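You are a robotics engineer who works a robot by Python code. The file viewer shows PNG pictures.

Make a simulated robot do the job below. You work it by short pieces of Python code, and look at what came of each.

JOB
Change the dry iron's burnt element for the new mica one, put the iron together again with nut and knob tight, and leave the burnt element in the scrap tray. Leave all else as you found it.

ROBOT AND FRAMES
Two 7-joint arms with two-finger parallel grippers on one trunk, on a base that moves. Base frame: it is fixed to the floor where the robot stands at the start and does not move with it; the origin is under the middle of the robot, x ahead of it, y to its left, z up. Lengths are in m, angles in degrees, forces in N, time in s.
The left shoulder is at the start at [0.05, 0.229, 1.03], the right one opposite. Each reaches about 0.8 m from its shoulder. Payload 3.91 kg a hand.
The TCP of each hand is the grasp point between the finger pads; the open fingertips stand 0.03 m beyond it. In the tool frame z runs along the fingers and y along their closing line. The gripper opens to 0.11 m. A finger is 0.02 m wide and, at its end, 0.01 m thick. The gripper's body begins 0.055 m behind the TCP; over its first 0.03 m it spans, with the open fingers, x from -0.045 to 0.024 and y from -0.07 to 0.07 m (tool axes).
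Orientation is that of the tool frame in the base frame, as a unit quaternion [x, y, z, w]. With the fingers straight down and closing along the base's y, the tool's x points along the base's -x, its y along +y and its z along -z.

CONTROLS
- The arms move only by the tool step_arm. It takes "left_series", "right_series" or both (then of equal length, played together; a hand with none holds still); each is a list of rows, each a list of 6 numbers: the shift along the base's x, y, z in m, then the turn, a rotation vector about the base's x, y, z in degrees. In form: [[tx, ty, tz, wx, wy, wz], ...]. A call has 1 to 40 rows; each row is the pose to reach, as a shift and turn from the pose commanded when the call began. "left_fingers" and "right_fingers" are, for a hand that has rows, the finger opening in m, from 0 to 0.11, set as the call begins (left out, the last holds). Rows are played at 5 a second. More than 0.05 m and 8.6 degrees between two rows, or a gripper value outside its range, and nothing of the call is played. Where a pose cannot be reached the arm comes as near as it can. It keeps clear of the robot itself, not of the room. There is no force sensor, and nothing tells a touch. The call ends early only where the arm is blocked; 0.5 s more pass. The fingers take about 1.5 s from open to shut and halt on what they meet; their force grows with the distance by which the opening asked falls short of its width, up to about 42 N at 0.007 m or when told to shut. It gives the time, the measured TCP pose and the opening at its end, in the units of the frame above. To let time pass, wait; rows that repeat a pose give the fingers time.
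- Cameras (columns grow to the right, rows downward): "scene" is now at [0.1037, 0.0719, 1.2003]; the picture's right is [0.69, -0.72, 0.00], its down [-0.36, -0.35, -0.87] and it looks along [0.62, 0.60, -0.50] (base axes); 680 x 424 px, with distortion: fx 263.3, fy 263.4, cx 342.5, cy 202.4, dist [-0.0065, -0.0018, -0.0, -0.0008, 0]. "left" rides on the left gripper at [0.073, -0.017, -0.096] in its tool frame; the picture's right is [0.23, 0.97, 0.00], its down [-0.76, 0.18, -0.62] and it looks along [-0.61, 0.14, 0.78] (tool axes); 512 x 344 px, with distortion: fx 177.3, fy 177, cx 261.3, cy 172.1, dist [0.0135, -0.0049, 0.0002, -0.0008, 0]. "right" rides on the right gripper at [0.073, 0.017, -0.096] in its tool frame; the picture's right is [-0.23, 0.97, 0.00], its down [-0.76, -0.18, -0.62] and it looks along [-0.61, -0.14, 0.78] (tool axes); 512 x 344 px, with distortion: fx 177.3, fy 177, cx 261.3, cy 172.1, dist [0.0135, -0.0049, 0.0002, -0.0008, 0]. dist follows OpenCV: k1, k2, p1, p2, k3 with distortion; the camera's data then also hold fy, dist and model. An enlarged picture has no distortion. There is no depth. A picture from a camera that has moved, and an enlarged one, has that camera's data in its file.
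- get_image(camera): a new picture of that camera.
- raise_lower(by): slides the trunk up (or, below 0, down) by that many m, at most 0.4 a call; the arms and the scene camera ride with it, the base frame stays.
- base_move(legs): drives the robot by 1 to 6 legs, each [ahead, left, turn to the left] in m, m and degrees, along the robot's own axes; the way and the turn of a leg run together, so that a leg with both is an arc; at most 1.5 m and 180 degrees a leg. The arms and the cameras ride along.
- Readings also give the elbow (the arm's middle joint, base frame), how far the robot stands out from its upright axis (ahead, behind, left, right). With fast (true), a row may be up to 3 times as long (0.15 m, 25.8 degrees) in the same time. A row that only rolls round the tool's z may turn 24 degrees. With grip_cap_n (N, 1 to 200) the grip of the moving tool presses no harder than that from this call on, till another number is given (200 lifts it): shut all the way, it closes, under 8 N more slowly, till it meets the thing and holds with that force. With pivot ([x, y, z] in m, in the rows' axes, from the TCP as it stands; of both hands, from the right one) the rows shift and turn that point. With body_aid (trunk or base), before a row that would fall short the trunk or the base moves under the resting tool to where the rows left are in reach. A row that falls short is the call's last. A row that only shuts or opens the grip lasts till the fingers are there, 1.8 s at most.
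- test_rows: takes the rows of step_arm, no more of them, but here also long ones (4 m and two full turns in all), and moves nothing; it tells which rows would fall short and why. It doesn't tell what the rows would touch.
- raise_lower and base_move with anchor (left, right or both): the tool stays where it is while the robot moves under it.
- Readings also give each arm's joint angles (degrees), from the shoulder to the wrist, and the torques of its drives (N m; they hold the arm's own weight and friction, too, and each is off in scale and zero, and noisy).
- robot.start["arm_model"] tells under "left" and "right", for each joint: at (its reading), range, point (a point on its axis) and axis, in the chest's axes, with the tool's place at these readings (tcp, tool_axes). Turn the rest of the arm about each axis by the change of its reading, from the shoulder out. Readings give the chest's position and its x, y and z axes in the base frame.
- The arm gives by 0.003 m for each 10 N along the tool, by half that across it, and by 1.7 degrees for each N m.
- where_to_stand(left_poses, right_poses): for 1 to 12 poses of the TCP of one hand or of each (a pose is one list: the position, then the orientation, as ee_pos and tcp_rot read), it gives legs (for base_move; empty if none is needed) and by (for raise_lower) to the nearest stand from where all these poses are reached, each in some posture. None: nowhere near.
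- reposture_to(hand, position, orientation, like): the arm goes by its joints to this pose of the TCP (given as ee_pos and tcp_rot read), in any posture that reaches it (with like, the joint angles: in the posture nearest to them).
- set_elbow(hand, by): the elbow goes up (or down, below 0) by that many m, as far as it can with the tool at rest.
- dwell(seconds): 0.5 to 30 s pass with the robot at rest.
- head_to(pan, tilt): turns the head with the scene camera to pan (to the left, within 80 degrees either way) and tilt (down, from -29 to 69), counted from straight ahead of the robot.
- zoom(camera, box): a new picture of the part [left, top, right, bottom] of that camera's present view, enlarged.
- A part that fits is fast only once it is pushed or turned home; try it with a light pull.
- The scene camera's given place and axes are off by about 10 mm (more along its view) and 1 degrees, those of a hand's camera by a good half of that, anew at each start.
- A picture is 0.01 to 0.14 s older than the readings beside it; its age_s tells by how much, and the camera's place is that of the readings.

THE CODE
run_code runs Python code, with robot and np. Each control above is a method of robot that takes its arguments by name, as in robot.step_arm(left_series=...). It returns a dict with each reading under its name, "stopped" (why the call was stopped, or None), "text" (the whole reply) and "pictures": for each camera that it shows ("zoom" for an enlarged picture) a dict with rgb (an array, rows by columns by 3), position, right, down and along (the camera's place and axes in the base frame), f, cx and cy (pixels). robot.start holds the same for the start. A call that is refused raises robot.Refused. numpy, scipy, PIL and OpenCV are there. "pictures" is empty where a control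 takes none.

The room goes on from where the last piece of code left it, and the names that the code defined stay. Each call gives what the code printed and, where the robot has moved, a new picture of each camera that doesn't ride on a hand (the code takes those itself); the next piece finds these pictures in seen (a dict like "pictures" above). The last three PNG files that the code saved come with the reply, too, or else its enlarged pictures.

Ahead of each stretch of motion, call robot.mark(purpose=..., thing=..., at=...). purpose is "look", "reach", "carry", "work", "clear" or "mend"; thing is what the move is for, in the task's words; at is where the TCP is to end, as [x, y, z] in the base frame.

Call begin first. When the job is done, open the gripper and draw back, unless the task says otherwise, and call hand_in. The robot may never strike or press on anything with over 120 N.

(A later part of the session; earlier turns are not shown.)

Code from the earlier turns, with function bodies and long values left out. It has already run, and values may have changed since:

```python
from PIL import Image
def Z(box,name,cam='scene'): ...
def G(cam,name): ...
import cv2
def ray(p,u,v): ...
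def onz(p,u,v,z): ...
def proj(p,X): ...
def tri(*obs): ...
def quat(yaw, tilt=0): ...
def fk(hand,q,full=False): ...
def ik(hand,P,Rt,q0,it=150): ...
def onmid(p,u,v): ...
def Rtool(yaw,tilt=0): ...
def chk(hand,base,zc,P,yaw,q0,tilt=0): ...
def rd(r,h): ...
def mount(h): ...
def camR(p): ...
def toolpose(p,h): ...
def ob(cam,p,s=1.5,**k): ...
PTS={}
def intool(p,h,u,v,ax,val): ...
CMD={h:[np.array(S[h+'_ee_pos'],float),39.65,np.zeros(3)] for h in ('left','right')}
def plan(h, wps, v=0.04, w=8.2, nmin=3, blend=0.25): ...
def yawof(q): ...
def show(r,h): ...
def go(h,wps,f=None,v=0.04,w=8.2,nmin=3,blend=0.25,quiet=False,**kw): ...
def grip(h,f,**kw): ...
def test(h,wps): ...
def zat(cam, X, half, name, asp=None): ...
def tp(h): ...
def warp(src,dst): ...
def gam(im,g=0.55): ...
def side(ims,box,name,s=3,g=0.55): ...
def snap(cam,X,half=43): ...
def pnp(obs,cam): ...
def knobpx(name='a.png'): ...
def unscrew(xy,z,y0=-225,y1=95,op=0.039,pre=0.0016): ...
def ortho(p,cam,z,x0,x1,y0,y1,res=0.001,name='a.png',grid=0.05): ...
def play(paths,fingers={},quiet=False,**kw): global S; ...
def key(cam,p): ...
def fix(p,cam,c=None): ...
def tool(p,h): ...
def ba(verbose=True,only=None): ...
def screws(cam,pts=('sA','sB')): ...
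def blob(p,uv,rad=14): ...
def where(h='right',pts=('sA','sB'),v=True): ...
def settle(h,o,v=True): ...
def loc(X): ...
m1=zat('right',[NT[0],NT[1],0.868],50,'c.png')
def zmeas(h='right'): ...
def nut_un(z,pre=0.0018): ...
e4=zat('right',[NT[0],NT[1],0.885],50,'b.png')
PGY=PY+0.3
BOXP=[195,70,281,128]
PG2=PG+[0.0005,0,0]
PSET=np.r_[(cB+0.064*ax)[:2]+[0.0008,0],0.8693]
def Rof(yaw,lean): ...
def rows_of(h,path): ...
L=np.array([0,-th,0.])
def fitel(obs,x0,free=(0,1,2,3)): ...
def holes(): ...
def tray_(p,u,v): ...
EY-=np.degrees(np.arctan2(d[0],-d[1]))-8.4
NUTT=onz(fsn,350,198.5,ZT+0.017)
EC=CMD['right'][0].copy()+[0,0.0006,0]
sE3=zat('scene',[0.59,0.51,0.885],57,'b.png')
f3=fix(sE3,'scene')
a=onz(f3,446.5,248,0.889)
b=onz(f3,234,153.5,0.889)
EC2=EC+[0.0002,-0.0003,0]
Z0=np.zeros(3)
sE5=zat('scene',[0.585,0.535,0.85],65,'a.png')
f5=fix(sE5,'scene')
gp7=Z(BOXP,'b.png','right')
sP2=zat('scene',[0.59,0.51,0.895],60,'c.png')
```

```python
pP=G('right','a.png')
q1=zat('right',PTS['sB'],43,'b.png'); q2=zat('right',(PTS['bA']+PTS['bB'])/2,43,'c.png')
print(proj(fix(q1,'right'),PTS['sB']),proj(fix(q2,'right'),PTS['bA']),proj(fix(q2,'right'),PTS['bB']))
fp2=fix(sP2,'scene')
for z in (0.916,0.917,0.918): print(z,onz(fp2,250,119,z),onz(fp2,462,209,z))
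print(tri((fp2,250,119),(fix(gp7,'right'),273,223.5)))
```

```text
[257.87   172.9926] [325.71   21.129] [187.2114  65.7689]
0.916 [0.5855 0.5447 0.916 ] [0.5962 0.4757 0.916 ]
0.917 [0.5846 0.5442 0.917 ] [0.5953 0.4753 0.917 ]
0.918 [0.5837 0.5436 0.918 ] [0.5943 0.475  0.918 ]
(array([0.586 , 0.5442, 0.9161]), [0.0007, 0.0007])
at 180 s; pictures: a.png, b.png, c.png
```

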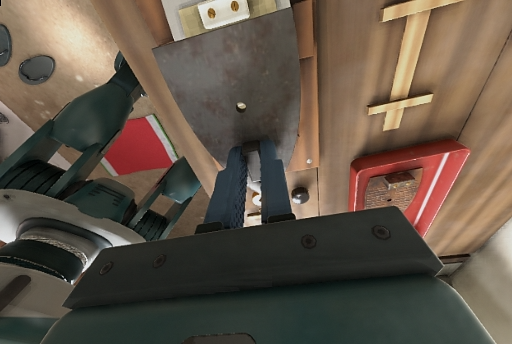

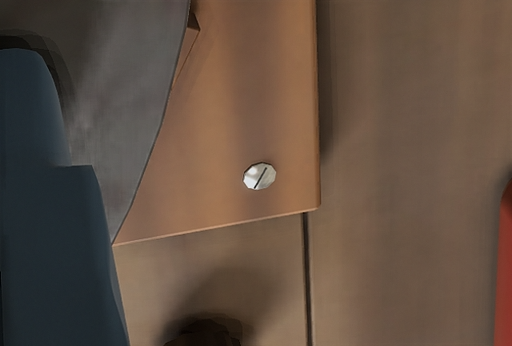

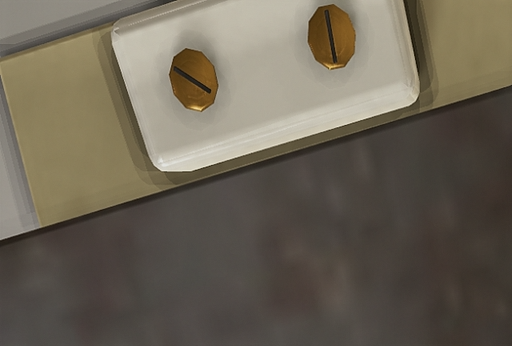

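```python
nA=onz(f5,202,99.5,0.8637);nB_=onz(f5,177,129.5,0.8637); print(nA,nB_)
Pn=settle('right',[(q1,PTS['sB'],np.array([259.5,176.5])),(q2,nA,np.array([331,36.5])),(q2,nB_,np.array([193.5,79]))])
X,e=tri((fp2,250,119),(fix(gp7,'right'),273,223.5)); print(X,e)
print(onz(fp2,462,209,X[2]), 'stud2',onz(f5,518,188.5,0.8975),'stud1',onz(f5,321,163,0.8694))
```

```text
[0.5858 0.6007 0.8637] [0.5681 0.5978 0.8637]
TCP by marks [0.5919 0.5077 0.9487] minus cmd [ 0.5 -0.7 -0.3] res [-0.6  0.4 -0.3 -1.7  0.6  1.3] yaw -81.72 [-0.004  -0.0033]
[0.586  0.5448 0.9156] [0.0002, 0.0002]
[0.5966 0.4758 0.9156] stud2 [0.595  0.4759 0.8975] stud1 [0.5848 0.545  0.8694]
at 180 s; pictures: none, as the robot has not moved
```

```python
PC=CMD['right'][0]+[-0.0012,0.0001,0]
go('right',[(PC-[0,0,0.005],None)],v=0.004)
where('scene')
sP3=zat('scene',[0.59,0.51,0.895],60,'c.png')
def brass(p,uv,rad=48):
    im=p['rgb'].astype(float); u,v=int(uv[0]),int(uv[1]); y0,x0=max(v-rad,0),max(u-rad,0); c=im[y0:v+rad+1,x0:u+rad+1]
    sat=(c[...,0]-c[...,2])/(c.sum(-1)/3+10); m=cv2.morphologyEx((sat>0.55).astype(np.uint8),cv2.MORPH_CLOSE,np.ones((7,7),np.uint8))
    n,lab,st,ce=cv2.connectedComponentsWithStats(m); i=1+int(np.argmin([np.linalg.norm(ce[i]+[x0,y0]-uv)+(1000 if st[i,4]<40 else 0) for i in range(1,n)]))
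    mo=cv2.moments(cv2.convexHull(np.argwhere(lab==i)[:,::-1].astype(np.int32))); return np.array([mo['m10']/mo['m00']+x0,mo['m01']/mo['m00']+y0])
def dark(p,uv,rad=22):
    im=cv2.GaussianBlur(p['rgb'].astype(float).mean(-1),(0,0),0.8); u,v=int(uv[0]),int(uv[1]); y0,x0=max(v-rad,0),max(u-rad,0); c=im[y0:v+rad+1,x0:u+rad+1]
    m=(c<np.median(c)*0.68).astype(np.uint8); n,lab,st,ce=cv2.connectedComponentsWithStats(m); i=1+int(np.argmax(st[1:,4]))
    mo=cv2.moments(cv2.convexHull(np.argwhere(lab==i)[:,::-1].astype(np.int32))); return np.array([mo['m10']/mo['m00']+x0,mo['m01']/mo['m00']+y0])
print(brass(q2,(331,36)),brass(q2,(193,79)),dark(sP2,(250,119)),dark(sP2,(462,209)))
def plate_check(sp):
    q1=snap('right',PTS['sB']); q2=snap('right',(nA+nB_)/2); g=robot.zoom(camera='right',box=BOXP)['pictures']['zoom']
    o=[(q1,PTS['sB'],blob(q1,proj(fix(q1,'right'),PTS['sB']),34))]+[(q2,X,brass(q2,proj(fix(q2,'right'),X))) for X in (nA,nB_) if proj(fix(q2,'right'),X)[1]>32]
    Pn=settle('right',o); f=fix(sp,'scene'); z=Pn[2]-0.0331
    u1=dark(sp,proj(f,[0.5848,0.5448,z])); u2=dark(sp,proj(f,[0.595,0.4758,z]))
    X,e=tri((f,*u1),(fix(g,'right'),273,223.5)); print(u1,u2,X,e,onz(f,*u2,X[2]+0.0003)); Image.fromarray(g['rgb']).save('b.png')
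plate_check(sP3)
```

```text
right t 181.2 stop None pos [0.5894, 0.508, 0.9434] err mm [-0.8 -0.5 -0.6] yaw -81.6 cmd -81.3 z-axis [-0.005 -0.006 -1.   ] gap 0.0133
   q [104.0, 30.3, -98.9, 107.1, -78.7, 85.1, 16.6] tq [14.05, 1.68, 9.49, -0.78, -0.07, -0.33, -0.14] chest z 1.0932
scene corr [ 0.  -0.1  0. ] [-0.01 -0.01 -0.  ] [ 0.1  0.  -0.  -0. ]
[331.2122  36.5656] [193.2552  79.5153] [250.116  118.0939] [461.9269 208.6156]
TCP by marks [0.5903 0.5081 0.9439] minus cmd [ 0.1 -0.5 -0.1] res [ 0.3  0.4 -0.6 -1.2  0.4  1.1] yaw -81.64 [-0.004  -0.0053]
[244.5484 132.0726] [454.8145 222.4479] [0.5845 0.5452 0.9111] [0.0002, 0.0002] [0.5946 0.4759 0.9114]
at 181 s; pictures: scene, c.png, b.png
```

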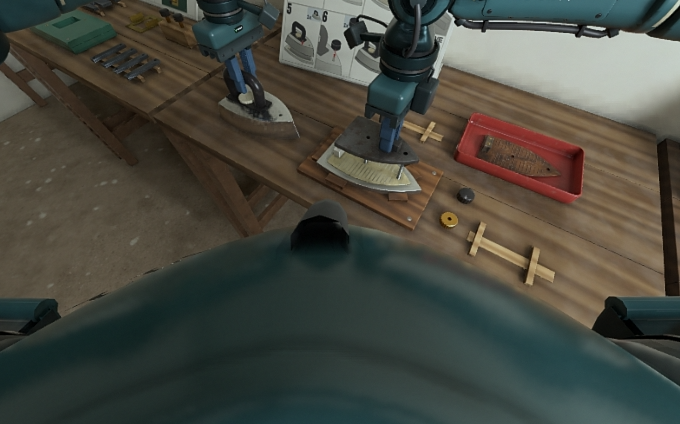

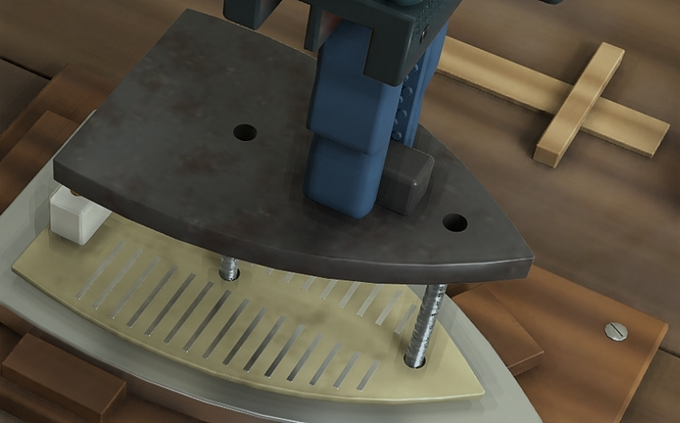

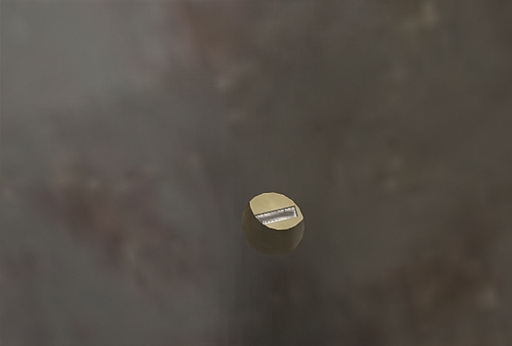

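```python
PC=CMD['right'][0]+[0.0003,-0.0001,0]
go('right',[(np.r_[PC[:2],0.917],None)],v=0.006)
where('scene')
sP4=zat('scene',[0.59,0.51,0.88],60,'c.png')
g=Z(BOXP,'b.png','right')
f=fix(sP4,'scene'); u1=dark(sP4,proj(f,[0.5848,0.5448,0.884])); print(u1,onz(f,*u1,0.884))
```

```text
right t 182.9 stop None pos [0.5897, 0.5081, 0.9176] err mm [-0.8 -0.3  0.6] yaw -81.5 cmd -81.3 z-axis [-0.     0.003 -1.   ] gap 0.0133
   q [102.3, 30.3, -101.6, 107.8, -81.4, 81.7, 17.1] tq [13.83, 1.39, 9.38, -0.51, -0.13, -0.32, -0.08] chest z 1.0914
scene corr [ 0.  -0.1  0. ] [-0.01 -0.01 -0.  ] [ 0.1  0.  -0.  -0. ]
[243.6803 155.7336] [0.5857 0.5457 0.884 ]
at 183 s; pictures: scene, c.png, b.png
```

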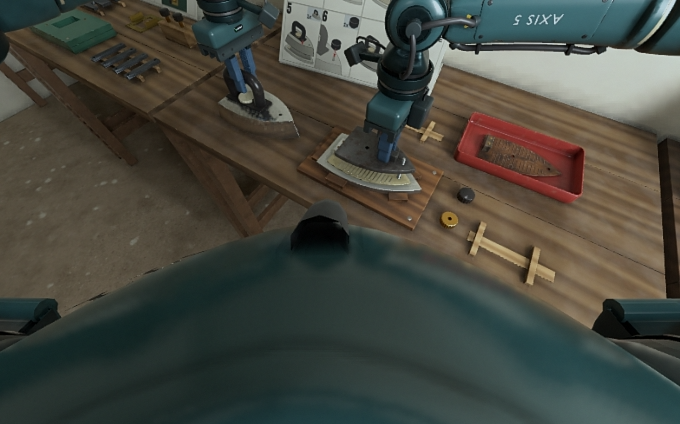

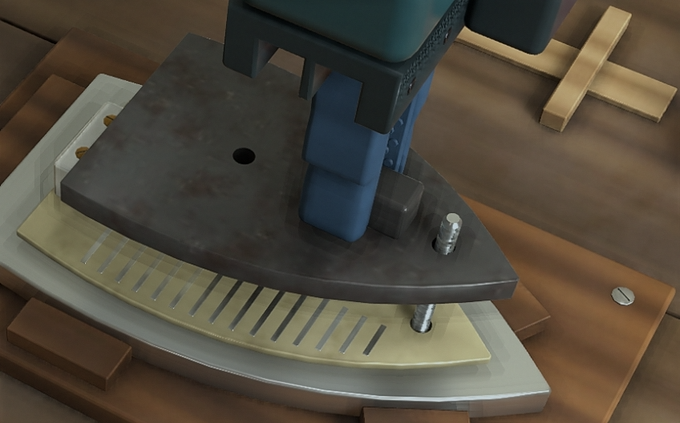

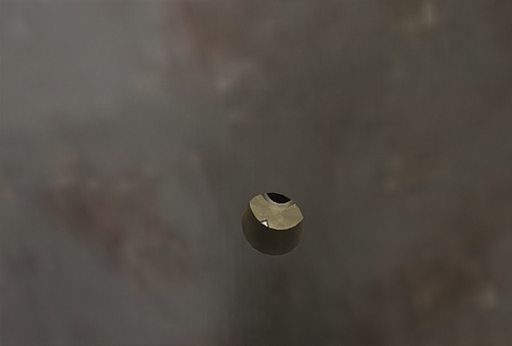

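```python
go('right',[(np.r_[PC[:2],0.900],None)],v=0.006)
sP4=zat('scene',[0.59,0.51,0.87],60,'c.png')
g=Z(BOXP,'b.png','right')
```

```text
right t 184.1 stop None pos [0.5903, 0.5088, 0.8994] err mm [-0.2  0.4 -0.6] yaw -81.5 cmd -81.3 z-axis [-0.002  0.001 -1.   ] gap 0.0133
   q [100.5, 30.1, -102.7, 108.0, -83.5, 80.2, 17.6] tq [13.9, 1.7, 9.49, -0.37, -0.08, -0.33, -0.14] chest z 1.0914
at 184 s; pictures: scene, c.png, b.png
```

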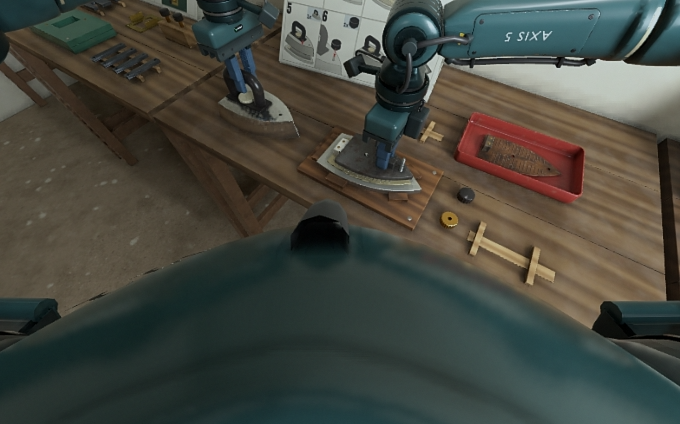

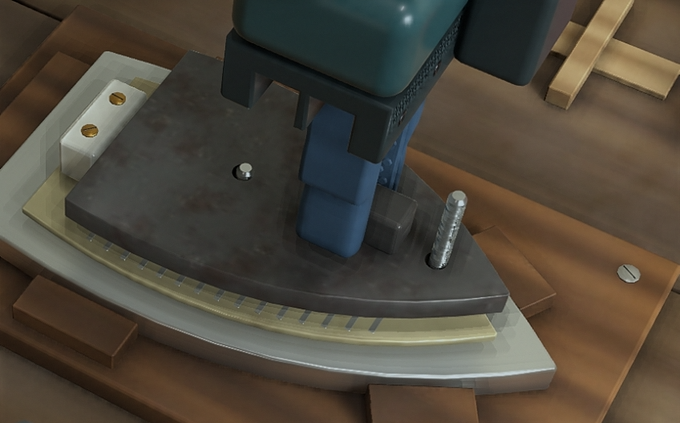

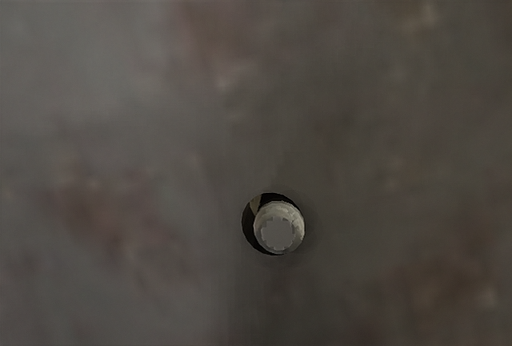

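```python
go('right',[(np.r_[PC[:2]+[0.0003,0],0.8878],None)],v=0.006)
robot.mark(purpose='clear',thing='pressure plate',at=[PC[0],PC[1],0.945])
grip('right',0.044)
robot.mark(purpose='reach',thing='nut',at=[NUTT[0],NUTT[1],0.859])
go('right',[((PC[0],PC[1],0.947),-75),((NUTT[0]+0.001,NUTT[1]+0.03,0.945),25),((NUTT[0]+0.0012,NUTT[1],0.875),45)],v=0.035,blend=0.35)
Pn=where('right',('sA',))
qn=zat('right',NUTT,50,'a.png'); print(proj(fix(qn,'right'),NUTT))
where('scene',('sA',))
sP5=zat('scene',[0.588,0.525,0.86],62,'b.png')
f=fix(sP5,'scene'); print(proj(f,[0.5984,0.4507,0.8551]),proj(f,PTS['stud1']),proj(f,PTS['stud2']))
```

```text
right t 185.2 stop None pos [0.5908, 0.5077, 0.8874] err mm [ 0.  -0.7 -0.4] yaw -81.5 cmd -81.3 z-axis [ 0.  0. -1.] gap 0.0133
   q [99.4, 29.9, -103.4, 107.8, -84.8, 79.2, 17.7] tq [13.77, 1.14, 9.44, -0.43, -0.11, -0.26, -0.15] chest z 1.0915
right t 186.0 stop None pos [0.5908, 0.508, 0.8874] err mm [ 0.  -0.4 -0.4] yaw -81.5 cmd -81.3 z-axis [-0.     0.003 -1.   ] gap 0.0437
   q [99.3, 29.9, -103.4, 107.7, -84.9, 79.2, 17.6] tq [11.55, 1.72, 7.88, -0.04, -0.07, -0.17, -0.1] chest z 1.0915
right t 190.1 stop None pos [0.5858, 0.3615, 0.876] err mm [-1.4  0.9  1. ] yaw 45.0 cmd 45.0 z-axis [-0.002 -0.001 -1.   ] gap 0.0437
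   q [94.2, 57.8, -101.0, 135.1, -93.8, 83.2, -108.0] tq [9.17, 0.82, 6.71, 0.05, 0.13, -0.08, -0.12] chest z 1.0927
TCP by marks [0.586  0.3619 0.8746] minus cmd [-1.2  1.3 -0.4] res [ 0.2 -0.1] yaw 45.11 [-0.0022 -0.0005]
[256.3218 172.5088]
scene corr [ 0.  -0.1  0. ] [-0.02 -0.01 -0.01] [0.1 0. ]
[540.2875 315.7338] [292.7147 170.6577] [498.4056 197.8526]
at 190 s; pictures: scene, a.png, b.png
```

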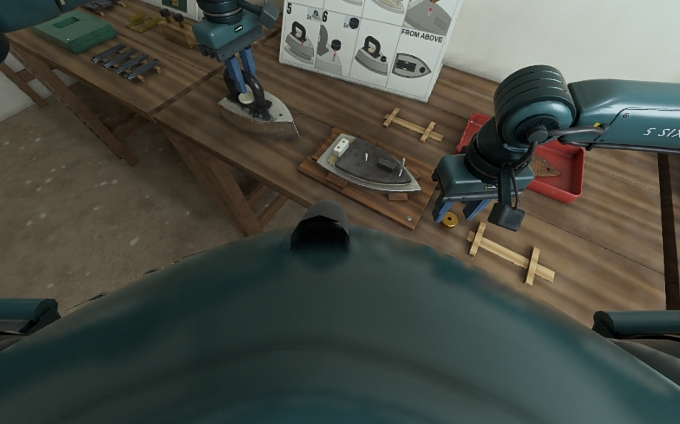

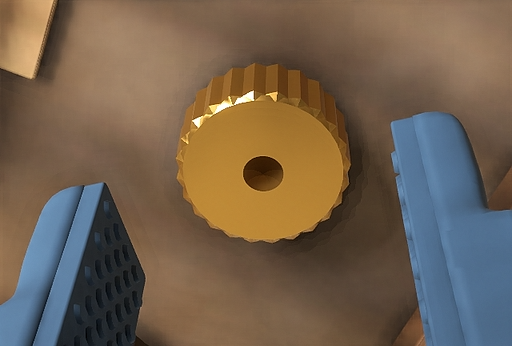

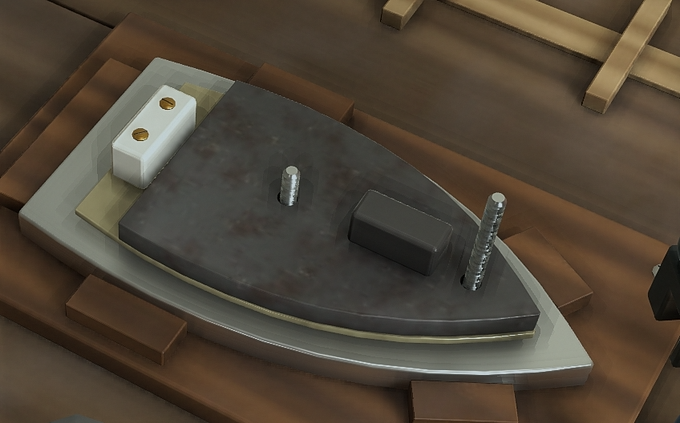

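```python
Ph,Rh=tool(qn,'right'); Xn=onz(fix(qn,'right'),263.5,173,0.8355); d=Xn-Ph; print(d)
tgt=np.r_[CMD['right'][0][:2]+d[:2],0.8594]
go('right',[(tgt,None)],v=0.008)
BOXN=[211,128,297,186]
qa=Z(BOXN,'a.png','right')
grip('right',0.0)
Pn=where('right',('sA',))
qb=Z(BOXN,'b.png','right')
Ph,Rh=tool(qb,'right')
for dz in (-0.001,0,0.001): print(dz,proj(fix(qb,'right'),Ph+Rh@[0,0,Ph[2]-0.8355+dz]))
```

```text
[-0.0005 -0.0002 -0.0391]
right t 191.3 stop None pos [0.5867, 0.361, 0.8593] err mm [ 0.   0.6 -0.1] yaw 45.0 cmd 45.0 z-axis [ 0.001 -0.002 -1.   ] gap 0.0437
   q [92.0, 57.7, -102.3, 134.7, -96.8, 81.8, -107.9] tq [8.56, 1.64, 6.55, 0.51, -0.05, -0.18, -0.17] chest z 1.0927
right t 192.1 stop None pos [0.5867, 0.3611, 0.8595] err mm [0.  0.7 0.1] yaw 45.0 cmd 45.0 z-axis [-0.001 -0.003 -1.   ] gap 0.0266
   q [92.0, 57.7, -102.2, 134.7, -96.7, 81.8, -107.9] tq [8.74, 0.7, 6.51, 0.64, -0.02, -0.14, -0.17] chest z 1.0927
TCP by marks [0.586  0.3598 0.861 ] minus cmd [-0.6 -0.5  1.6] res [ 0.2 -0.1] yaw 44.96 [-0.0012 -0.0035]
-0.001 [256.0279 176.5407]
0 [256.1841 172.3623]
0.001 [256.3386 168.2297]
at 192 s; pictures: scene, a.png, b.png
```

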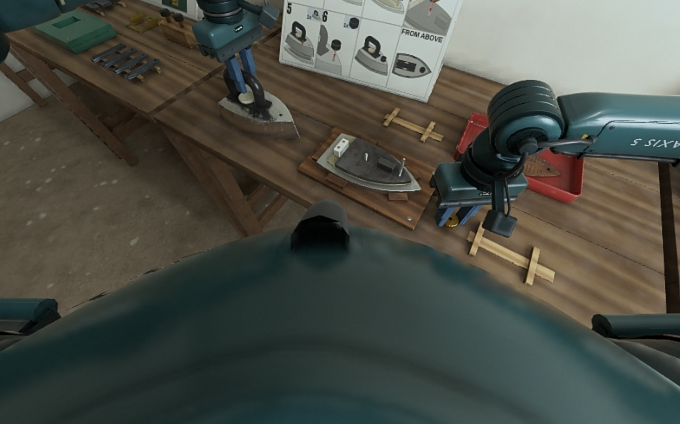

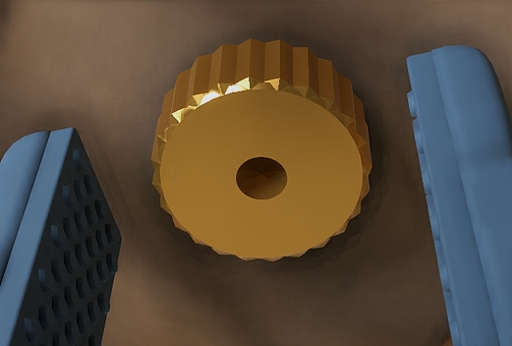

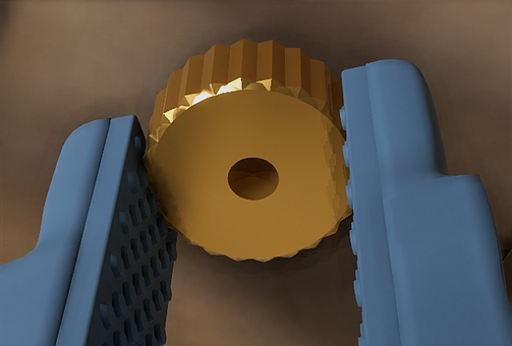

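```python
def inhand(p,u,v,z):
    o,d=tray_(p,u,v); return o+d*(z-o[2])/d[2]
NH=inhand(qb,253,178.5,0.0240); print(NH,inhand(e4,249.5,227,0.0245),inhand(m1,251.5,181,0.0268))
NY0=100
T=np.r_[PTS['stud1'][:2],0]-Rof(NY0,Z0).apply(NH); print(T)
robot.mark(purpose='carry',thing='nut (on to the short stud)',at=[T[0],T[1],0.901])
go('right',[((tgt[0],tgt[1],0.95),50),((T[0],T[1]-0.01,0.957),95),((T[0]+0.0003,T[1]+0.0003,0.9165),NY0)],v=0.035,blend=0.3)
a1=zat('right',PTS['stud2'],43,'a.png'); a2=Z(BOXN,'b.png','right')
print(proj(fix(a1,'right'),PTS['stud2']),proj(fix(a2,'right'),PTS['stud1']),proj(fix(a2,'right'),PTS['stud1']-[0,0,.014]))
where('scene')
a3=zat('scene',[0.585,0.535,0.88],57,'c.png')
```

```text
[ 0.0001 -0.0004  0.024 ] [ 0.0005 -0.0001  0.0245] [-0.0001 -0.      0.0268]
[0.5845 0.5445 0.024 ]
right t 194.8 stop None pos [0.5838, 0.5454, 0.9178] err mm [-1.   0.6  1.3] yaw 100.0 cmd 100.0 z-axis [-0.002  0.001 -1.   ] gap 0.0266
   q [95.2, 24.0, -94.0, 100.2, -85.5, 87.4, -164.3] tq [12.92, 1.17, 8.15, -0.11, -0.17, -0.2, -0.1] chest z 1.0933
[257.118  171.9411] [248.6852  88.3604] [250.8596  45.1793]
scene corr [ 0. -0.  0.] [-0.01 -0.01  0.  ] [ 0.1 -0.  -0.1  0. ]
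at 195 s; pictures: scene, a.png, b.png, c.png
```

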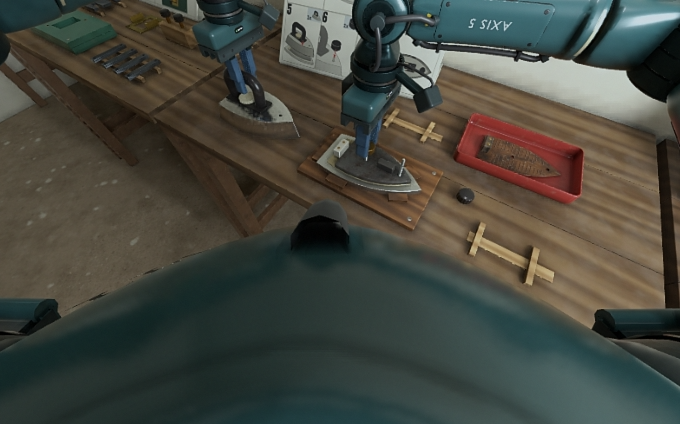

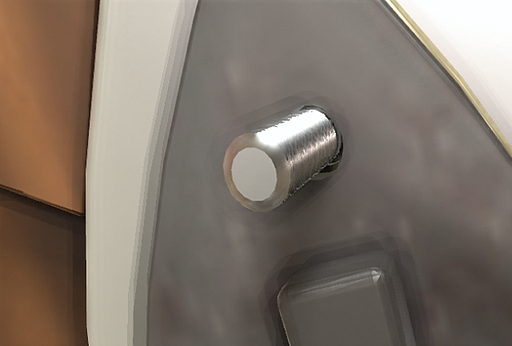

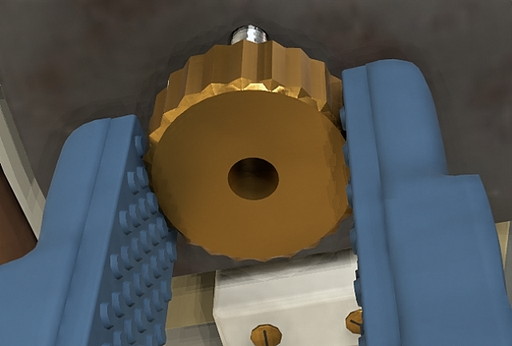

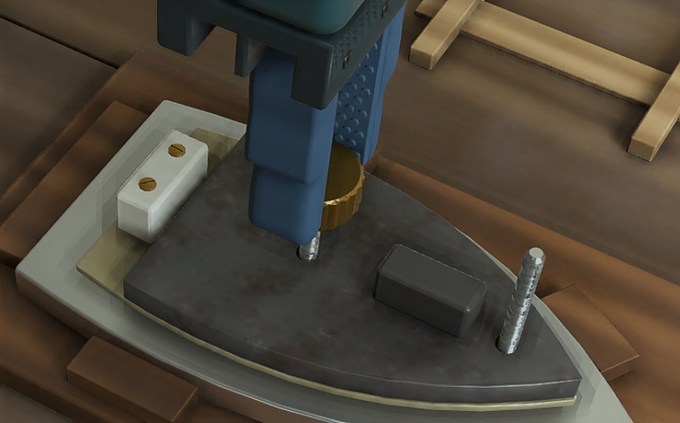

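```python
f=fix(a3,'scene'); s2_=onz(f,536,252.5,0.8975); nA=onz(f,177,150,0.8637); nB_=onz(f,147,184,0.8637); print(s2_,nA,nB_)
Pn=settle('right',[(a1,PTS['stud2'],np.array([253.5,174])),(a2,nA,np.array([265.5,337])),(a2,nB_,np.array([360,321]))])
Ph,Rh=tool(a2,'right'); Xn=Ph+Rh@(NH+[0,0,.017]); print('nut bottom centre',Xn,'stud',PTS['stud1'],proj(fix(a2,'right'),PTS['stud1']-[0,0,.014]))
```

```text
[0.5952 0.4756 0.8975] [0.5861 0.6008 0.8637] [0.5681 0.5984 0.8637]
TCP by marks [0.583  0.5455 0.9172] minus cmd [-1.8  0.7  0.7] res [ 0.1 -0.3 -0.6 -0.3  0.6  1.2] yaw 99.84 [-0.0025 -0.0019]
nut bottom centre [0.5833 0.5454 0.8762] stud [0.5849 0.5445 0.8694] [247.8583  42.5195]
at 195 s; pictures: none, as the robot has not moved
```

```python
NC2=CMD['right'][0]+[0.0016,-0.0009,0]
go('right',[(NC2-[0,0,0.003],None),(np.r_[NC2[:2],0.9045],None)],v=0.003)
def nutpose(h=None):
    a1=snap('right',PTS['stud2']); a2=robot.zoom(camera='right',box=[215,160,301,218])['pictures']['zoom']
    return a1,a2
a1,a4=nutpose(); Image.fromarray(a1['rgb']).save('a.png'); Image.fromarray(a4['rgb']).save('c.png'); a2=Z(BOXN,'b.png','right')
print(tp('right')[0],proj(fix(a1,'right'),PTS['stud2']),proj(fix(a4,'right'),nA),proj(fix(a4,'right'),nB_))
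```

```text
right t 196.0 stop None pos [0.5849, 0.5449, 0.9055] err mm [-1.5  1.   1. ] yaw 100.0 cmd 100.0 z-axis [-0.003  0.003 -1.   ] gap 0.0266
   q [94.2, 24.5, -94.6, 100.5, -86.8, 86.2, -164.4] tq [11.94, 1.73, 7.02, -0.09, 0.1, 0.37, -0.11] chest z 1.0933
[0.5854 0.545  0.9055] [252.9863 169.9712] [255.0903 189.2248] [355.5279 174.8652]
at 196 s; pictures: scene, a.png, c.png, b.png
```

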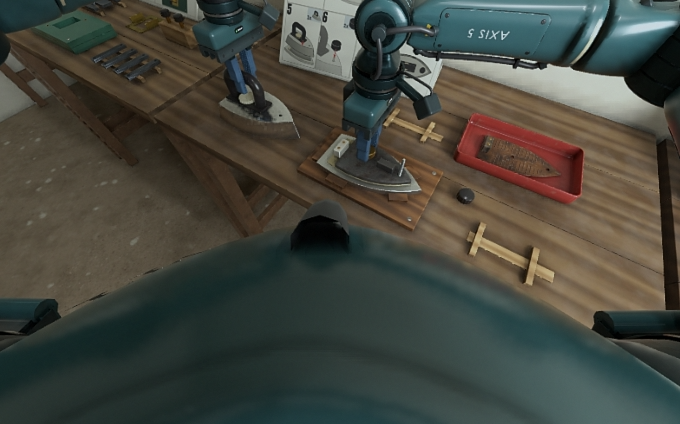

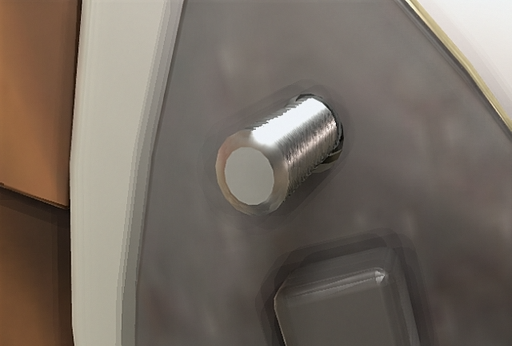

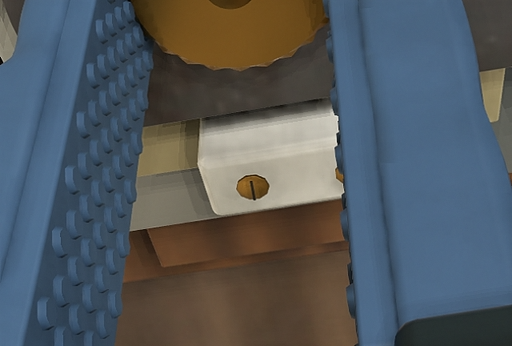

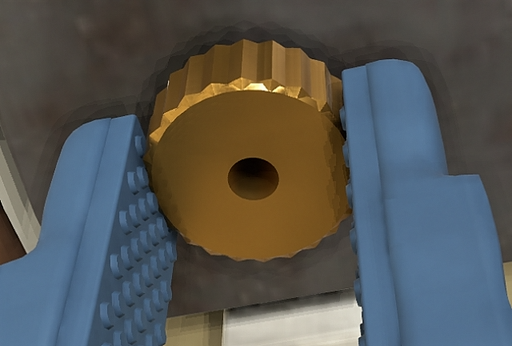

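```python
def zby100():
    a1=snap('right',PTS['stud2']); a4=robot.zoom(camera='right',box=[215,160,301,218])['pictures']['zoom']
    u=proj(fix(a4,'right'),nA); b=brass(a4,u,30)
    im=a1['rgb'].astype(float); g=cv2.GaussianBlur(im.mean(-1),(0,0),1); u0=proj(fix(a1,'right'),PTS['stud2'])
    m=np.zeros((g.shape[0]+2,g.shape[1]+2),np.uint8); cv2.floodFill(g.astype('f4'),m,(int(u0[0]),int(u0[1])),0,7,7,cv2.FLOODFILL_FIXED_RANGE|cv2.FLOODFILL_MASK_ONLY|(2<<8))
    ys,xs=np.nonzero(m==2); c=np.array([xs.mean()-1,ys.mean()-1]); print('marks',c.round(1),len(xs),b.round(1))
    return settle('right',[(a1,PTS['stud2'],c),(a4,nA,b)])
zby100()
NC3=NC2+[-0.0003,0.0003,0]
go('right',[(np.r_[NC3[:2],0.8988],None)],v=0.003)
zby100()
robot.mark(purpose='work',thing='nut (screw on)',at=[NC3[0],NC3[1],0.899])
def nuttop(name='c.png'):
    p=Z(BOXN,name,'right'); return p
t0=nuttop('a.png')
go('right',[(np.r_[NC3[:2],0.8985],-230)],w=18,fast=True)
t1=nuttop('b.png'); print(zmeas())
where('scene'); zat('scene',[0.585,0.535,0.87],57,'c.png');
```

```text
marks [248.8 174. ] 2172 [252.4 186.6]
TCP by marks [0.5849 0.5447 0.9063] minus cmd [-1.4  0.8  1.8] res [ 0.1 -0.2  0.   0.6] yaw 99.73 [-0.0014  0.0039]
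right t 197.1 stop None pos [0.5847, 0.544, 0.8984] err mm [-1.4 -0.2 -0.4] yaw 99.8 cmd 100.0 z-axis [-0.     0.003 -1.   ] gap 0.0261
   q [93.6, 24.4, -95.1, 100.4, -87.5, 85.7, -164.3] tq [11.87, 1.65, 7.35, 0.18, 0.4, 0.52, -0.22] chest z 1.0933
marks [261.7 148.6] 2447 [250.1 213.1]
TCP by marks [0.5844 0.5451 0.8994] minus cmd [-1.7  0.9  0.6] res [ 0.3  0.  -0.7  0.6] yaw 99.74 [-0.0008  0.0031]
right t 201.7 stop None pos [0.5844, 0.5443, 0.898] err mm [-1.7  0.1 -0.5] yaw 129.7 cmd 130.0 z-axis [-0.004  0.002 -1.   ] gap 0.0261
   q [101.1, 23.1, -104.6, 100.3, -81.4, 78.1, 165.0] tq [13.88, 2.45, 8.09, -0.77, -0.39, 0.41, -0.03] chest z 1.0946
0.8985492270448622
scene corr [ 0. -0.  0.] [-0.01 -0.01  0.  ] [ 0.1  0.  -0.1 -0.1]
at 202 s; pictures: scene, a.png, b.png, c.png
```

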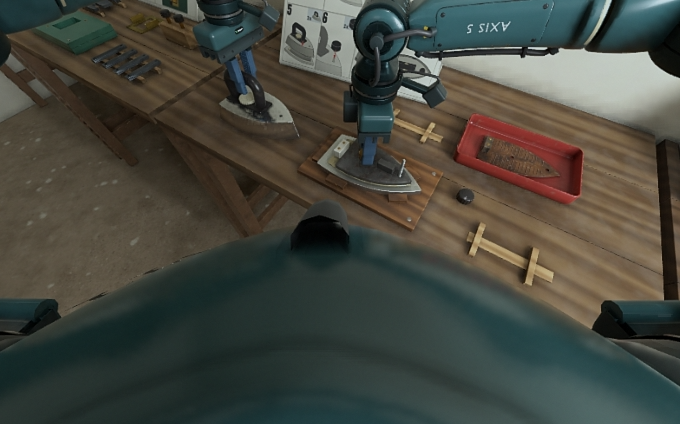

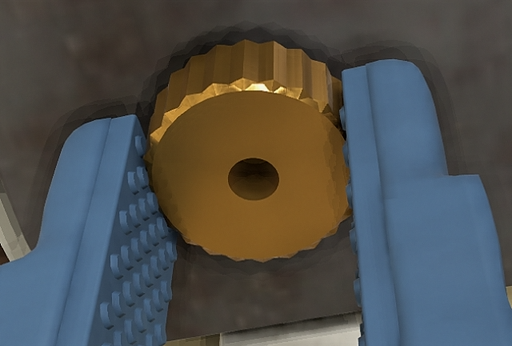

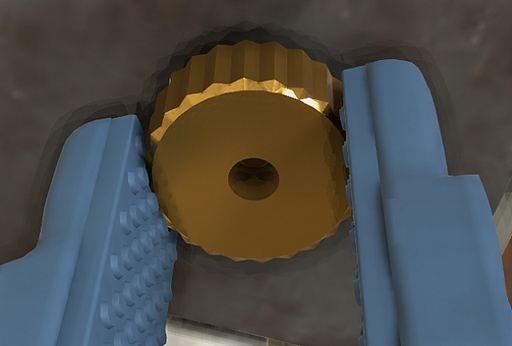

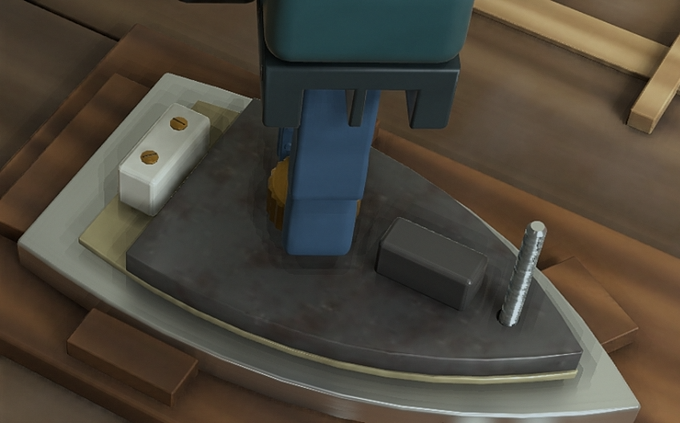

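```python
NC=np.array([0.5854,0.5446])
def nut_rewind(z):
    grip('right',0.039,quiet=True)
    go('right',[((NC[0],NC[1],0.9035),-222),((NC[0],NC[1],0.9035),72),((NC[0],NC[1],z),100)],w=23,fast=True,quiet=True,blend=0.2)
def nutz(name=None):
    Pn=zby100(); p=robot.zoom(camera='right',box=BOXN)['pictures']['zoom']
    if name: Image.fromarray(p['rgb']).save(name)
    im=p['rgb'].astype(float); g=cv2.GaussianBlur(im[...,0],(0,0),1)[110:250,190:320]
    m=(g<np.median(g)*0.8).astype(np.uint8); n,lab,st,ce=cv2.connectedComponentsWithStats(m); i=1+int(np.argmax(st[1:,4]))
    mo=cv2.moments(cv2.convexHull(np.argwhere(lab==i)[:,::-1].astype(np.int32))); c=np.array([mo['m10']/mo['m00']+190,mo['m01']/mo['m00']+110])
    o,d=ray(fix(p,'right'),*c); t=((PTS['stud1'][:2]-o[:2])@d[:2])/(d[:2]@d[:2]); X=o+t*d; print('bore px',c.round(1),'nut top',X); return X[2]
nut_rewind(0.9000)
nutz('a.png')
where('scene'); a3=zat('scene',[0.585,0.535,0.87],57,'c.png');
```

```text
marks [260.8 163.9] 2290 [247.6 210.3]
TCP by marks [0.5838 0.5451 0.9004] minus cmd [-1.6  0.5  0.4] res [ 0.5 -0.2 -1.2  0.6] yaw 99.63 [-0.0029  0.0003]
bore px [249.6 171.3] nut top [0.5846 0.5445 0.8755]
scene corr [ 0.1 -0.1 -0. ] [-0.01 -0.01 -0.  ] [ 0.2 -0.1 -0.1  0.1]
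at 206 s; pictures: scene, a.png, c.png
```

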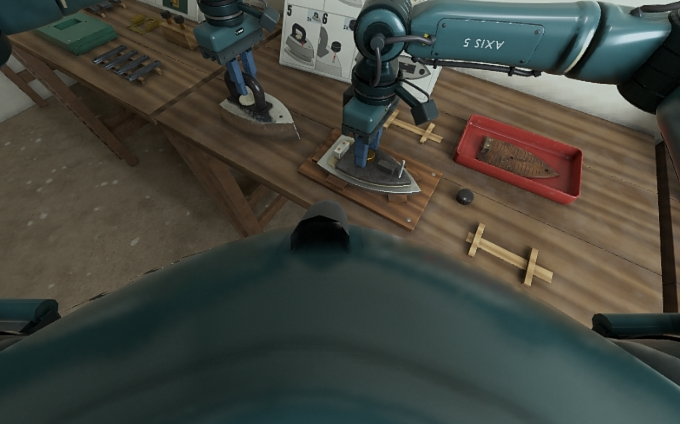

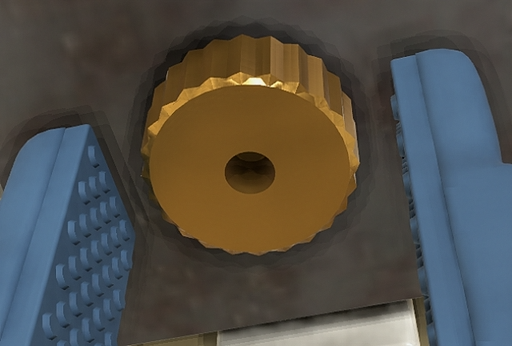

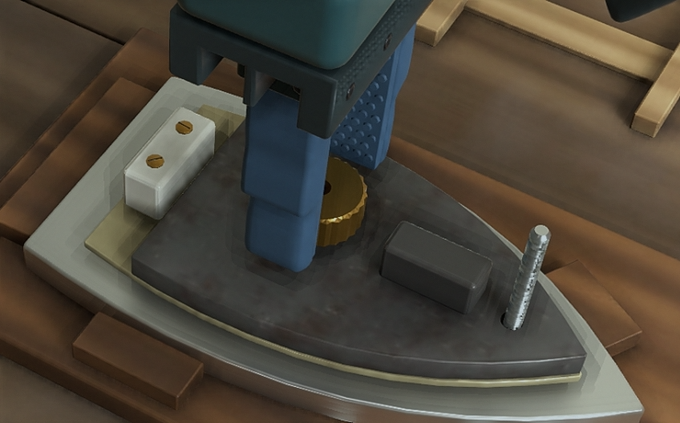

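```python
NC=np.array([0.5858,0.5444])
for i in range(2):
    grip('right',0.0,quiet=True)
    go('right',[((NC[0],NC[1],CMD['right'][0][2]-0.0010),-230)],w=22,fast=True)
    nut_rewind(0.8995)
    nutz('a.png')
```

```text
right t 210.4 stop None pos [0.5852, 0.5451, 0.9003] err mm [-0.6  0.7  1.3] yaw 129.6 cmd 130.0 z-axis [-0.004 -0.    -1.   ] gap 0.0265
   q [96.7, 24.0, -99.0, 100.3, -84.9, 82.6, 165.5] tq [12.71, 1.1, 7.68, 0.37, 0.55, -0.1, -0.06] chest z 1.094
marks [250.6 155.4] 2239 [249.1 212.5]
TCP by marks [0.5843 0.5445 0.9007] minus cmd [-1.5  0.1  1.2] res [ 0.3  0.1 -0.7  0. ] yaw 99.94 [ 0.0025 -0.0009]
bore px [253.5 169.9] nut top [0.5847 0.5445 0.8746]
right t 219.3 stop None pos [0.5848, 0.5443, 0.8976] err mm [-1.  -0.1 -0.9] yaw 129.7 cmd 130.0 z-axis [ 0.002 -0.001 -1.   ] gap 0.0264
   q [86.3, 24.4, -87.7, 100.2, -93.2, 91.4, 165.9] tq [12.07, 0.67, 8.27, 0.0, 0.04, -0.25, -0.13] chest z 1.0996
marks [246.4 165. ] 1679 [247.5 216.6]
TCP by marks [0.5846 0.5439 0.9005] minus cmd [-1.2 -0.5  1. ] res [-0.2  0.1  0.6 -0.1] yaw 100.06 [-0.004  -0.0024]
bore px [252.7 171. ] nut top [0.585  0.5445 0.8736]
at 224 s; pictures: scene, a.png
```

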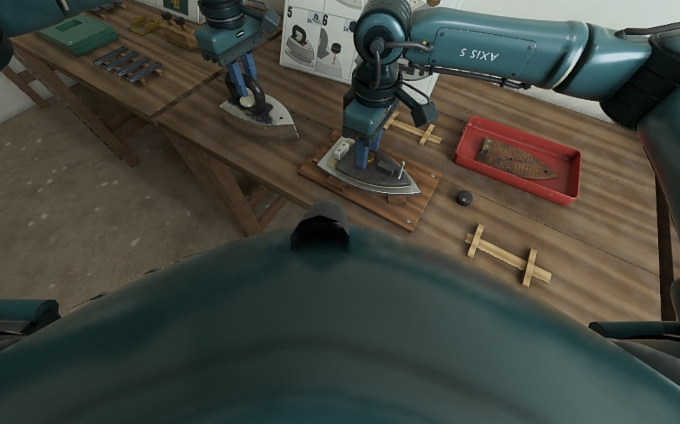

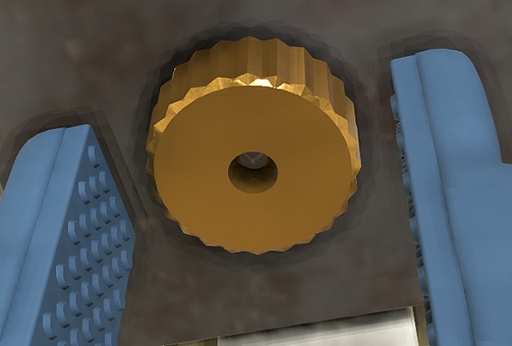

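```python
grip('right',0.0,quiet=True)
go('right',[((NC[0],NC[1],0.8987),-230)],w=22,fast=True)
nut_rewind(0.8972)
nutz('a.png')
```

```text
right t 228.4 stop None pos [0.5857, 0.5441, 0.8989] err mm [-0.1 -0.3  0.2] yaw 129.8 cmd 130.0 z-axis [-0.001 -0.002 -1.   ] gap 0.0263
   q [84.7, 24.4, -86.1, 100.2, -94.3, 92.5, 165.4] tq [13.98, 0.72, 8.88, 0.33, -0.13, -0.12, -0.24] chest z 1.1033
marks [263.5 166.7] 2416 [247.6 222.2]
TCP by marks [0.5839 0.5448 0.8974] minus cmd [-1.9  0.4  0.2] res [ 0.6 -0.4 -1.5  1.2] yaw 99.82 [-0.0004  0.003 ]
bore px [250.5 172.9] nut top [0.5846 0.5445 0.8726]
at 233 s; pictures: scene, a.png
```

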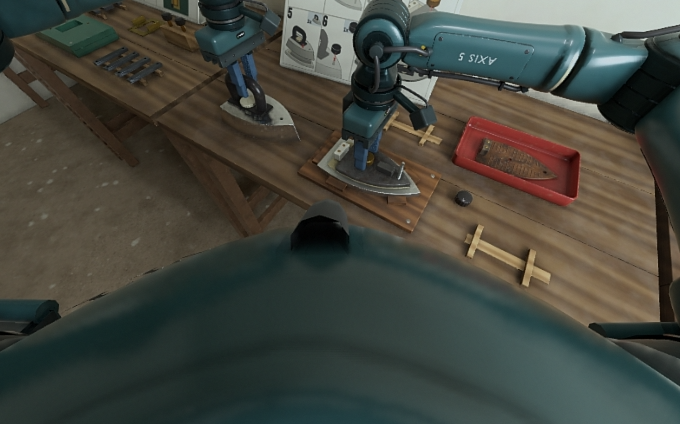

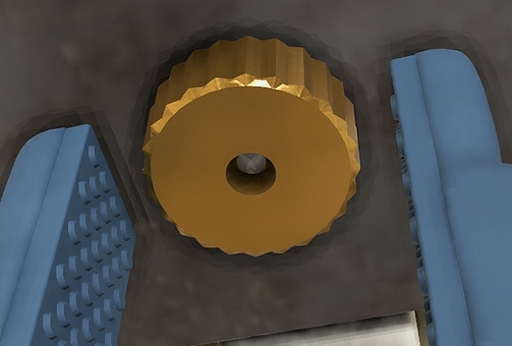

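```python
robot.mark(purpose='work',thing='nut (tighten)',at=[NC[0],NC[1],0.897])
grip('right',0.0)
ims=[Z(BOXN,'a.png','right')['rgb']]
def turn(dy,dz=0.0,n=3):
    p=CMD['right']; path=np.array([np.r_[p[0]+[0,0,dz*k/n],p[1]+dy*k/n,p[2]] for k in range(1,n+1)])
    r=play({'right':path},quiet=True)
    lag=(yawof(r['right_tcp_rot'])-CMD['right'][1]+180)%360-180
    print('cmd',round(CMD['right'][1],1),'lag',round(lag,1),'tq7',r['right_joint torques'][6],'gap',r['right_finger_gap'],r['right_ee_pos'],r['right_joint torques'][:6]); return lag,r['right_joint torques'][6]
for dy in (-60,-24,-24,-24,-24):
    lag,t7=turn(dy,n=4 if dy<-30 else 3)
    ims.append(robot.zoom(camera='right',box=BOXN)['pictures']['zoom']['rgb'])
    if t7>0.12 or lag>0.7: break
side(ims[-3:],(130,20,380,280),'a.png',s=1.5,g=0.8)
zat('scene',[0.585,0.535,0.87],57,'c.png');
```

```text
right t 233.8 stop None pos [0.5849, 0.5462, 0.8977] err mm [-0.9  1.8  0.5] yaw 99.7 cmd 100.0 z-axis [-0.001 -0.002 -1.   ] gap 0.0265
   q [86.8, 24.4, -88.9, 100.1, -92.9, 90.3, -164.3] tq [12.13, 0.49, 7.82, 0.18, 0.12, -0.11, -0.19] chest z 1.1034
cmd 40.0 lag -0.2 tq7 -0.2 gap 0.0264 [0.5851, 0.546, 0.8976] [11.85, 0.91, 7.5, 0.96, 0.37, -0.23]
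cmd 16.0 lag -0.1 tq7 0.05 gap 0.0264 [0.5852, 0.5459, 0.8975] [12.35, 0.68, 7.23, 0.87, 0.57, -0.01]
cmd -8.0 lag -0.0 tq7 0.05 gap 0.0264 [0.5851, 0.5459, 0.8975] [11.31, 0.24, 7.71, 0.82, 0.67, 0.05]
cmd -32.0 lag -0.0 tq7 0.06 gap 0.0264 [0.5852, 0.5457, 0.8974] [11.91, 0.67, 7.55, 0.9, 0.61, -0.04]
cmd -56.0 lag 0.2 tq7 0.11 gap 0.0264 [0.5855, 0.5442, 0.8962] [11.94, 0.88, 8.04, 0.7, 0.09, -0.16]
at 239 s; pictures: scene, a.png, c.png
```

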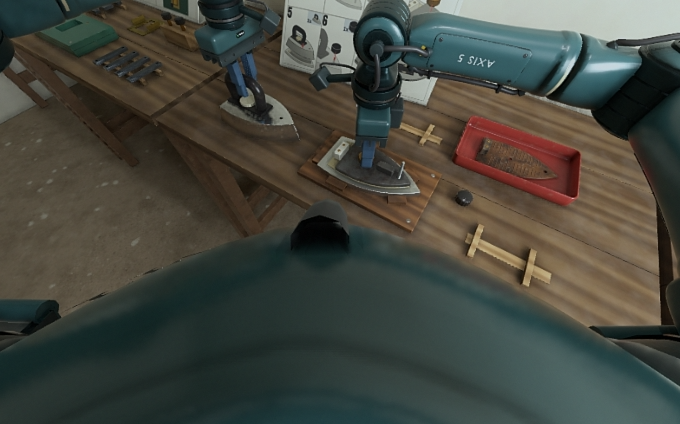

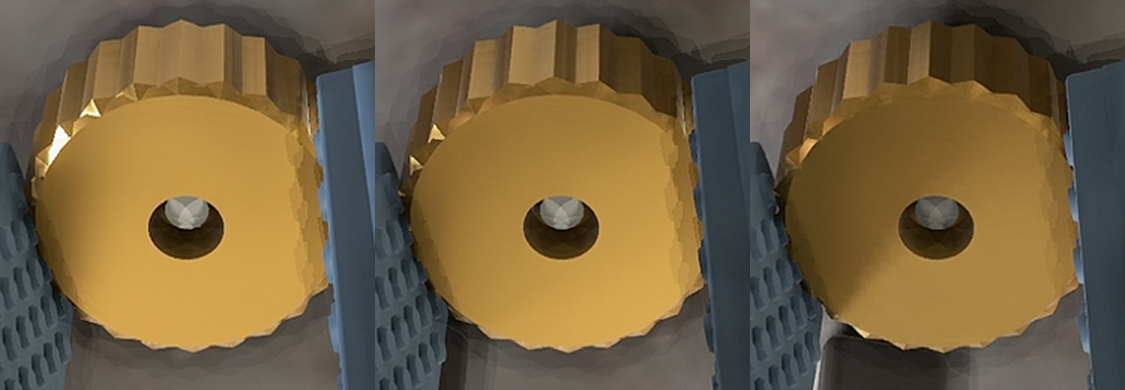

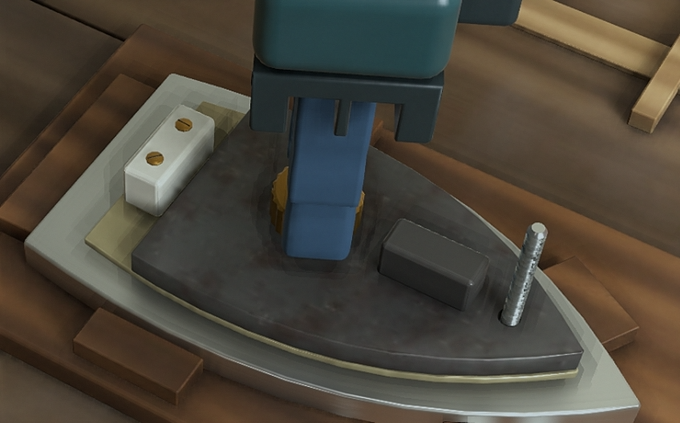

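```python
def ribphase(im,c=(253,173)):
    # phase of the ribs along the nut's far rim, from its outline
    return im[20:110,170:340]
Image.fromarray(np.vstack([cv2.resize(gam(i[25:105,160:350],0.7),None,fx=2.5,fy=2.0,interpolation=cv2.INTER_CUBIC) for i in ims])).save('a.png')
ims2=[ims[-1]]
for dy in (-6,-6,-6):
    lag,t7=turn(dy,n=2)
    ims2.append(robot.zoom(camera='right',box=BOXN)['pictures']['zoom']['rgb'])
Image.fromarray(np.vstack([cv2.resize(gam(i[25:105,160:350],0.7),None,fx=2.5,fy=2.0,interpolation=cv2.INTER_CUBIC) for i in ims2])).save('b.png')
```

```text
cmd -62.0 lag 0.2 tq7 0.12 gap 0.0264 [0.5855, 0.5442, 0.8962] [12.29, 0.75, 7.93, 0.38, -0.11, -0.15]
cmd -68.0 lag 0.2 tq7 0.12 gap 0.0264 [0.5855, 0.5442, 0.8962] [13.04, 1.62, 8.55, -0.15, -0.29, -0.62]
cmd -74.0 lag 0.3 tq7 0.12 gap 0.0264 [0.5855, 0.5442, 0.8962] [12.17, 1.2, 8.33, -0.07, -0.15, -0.24]
at 241 s; pictures: scene, a.png, b.png
```

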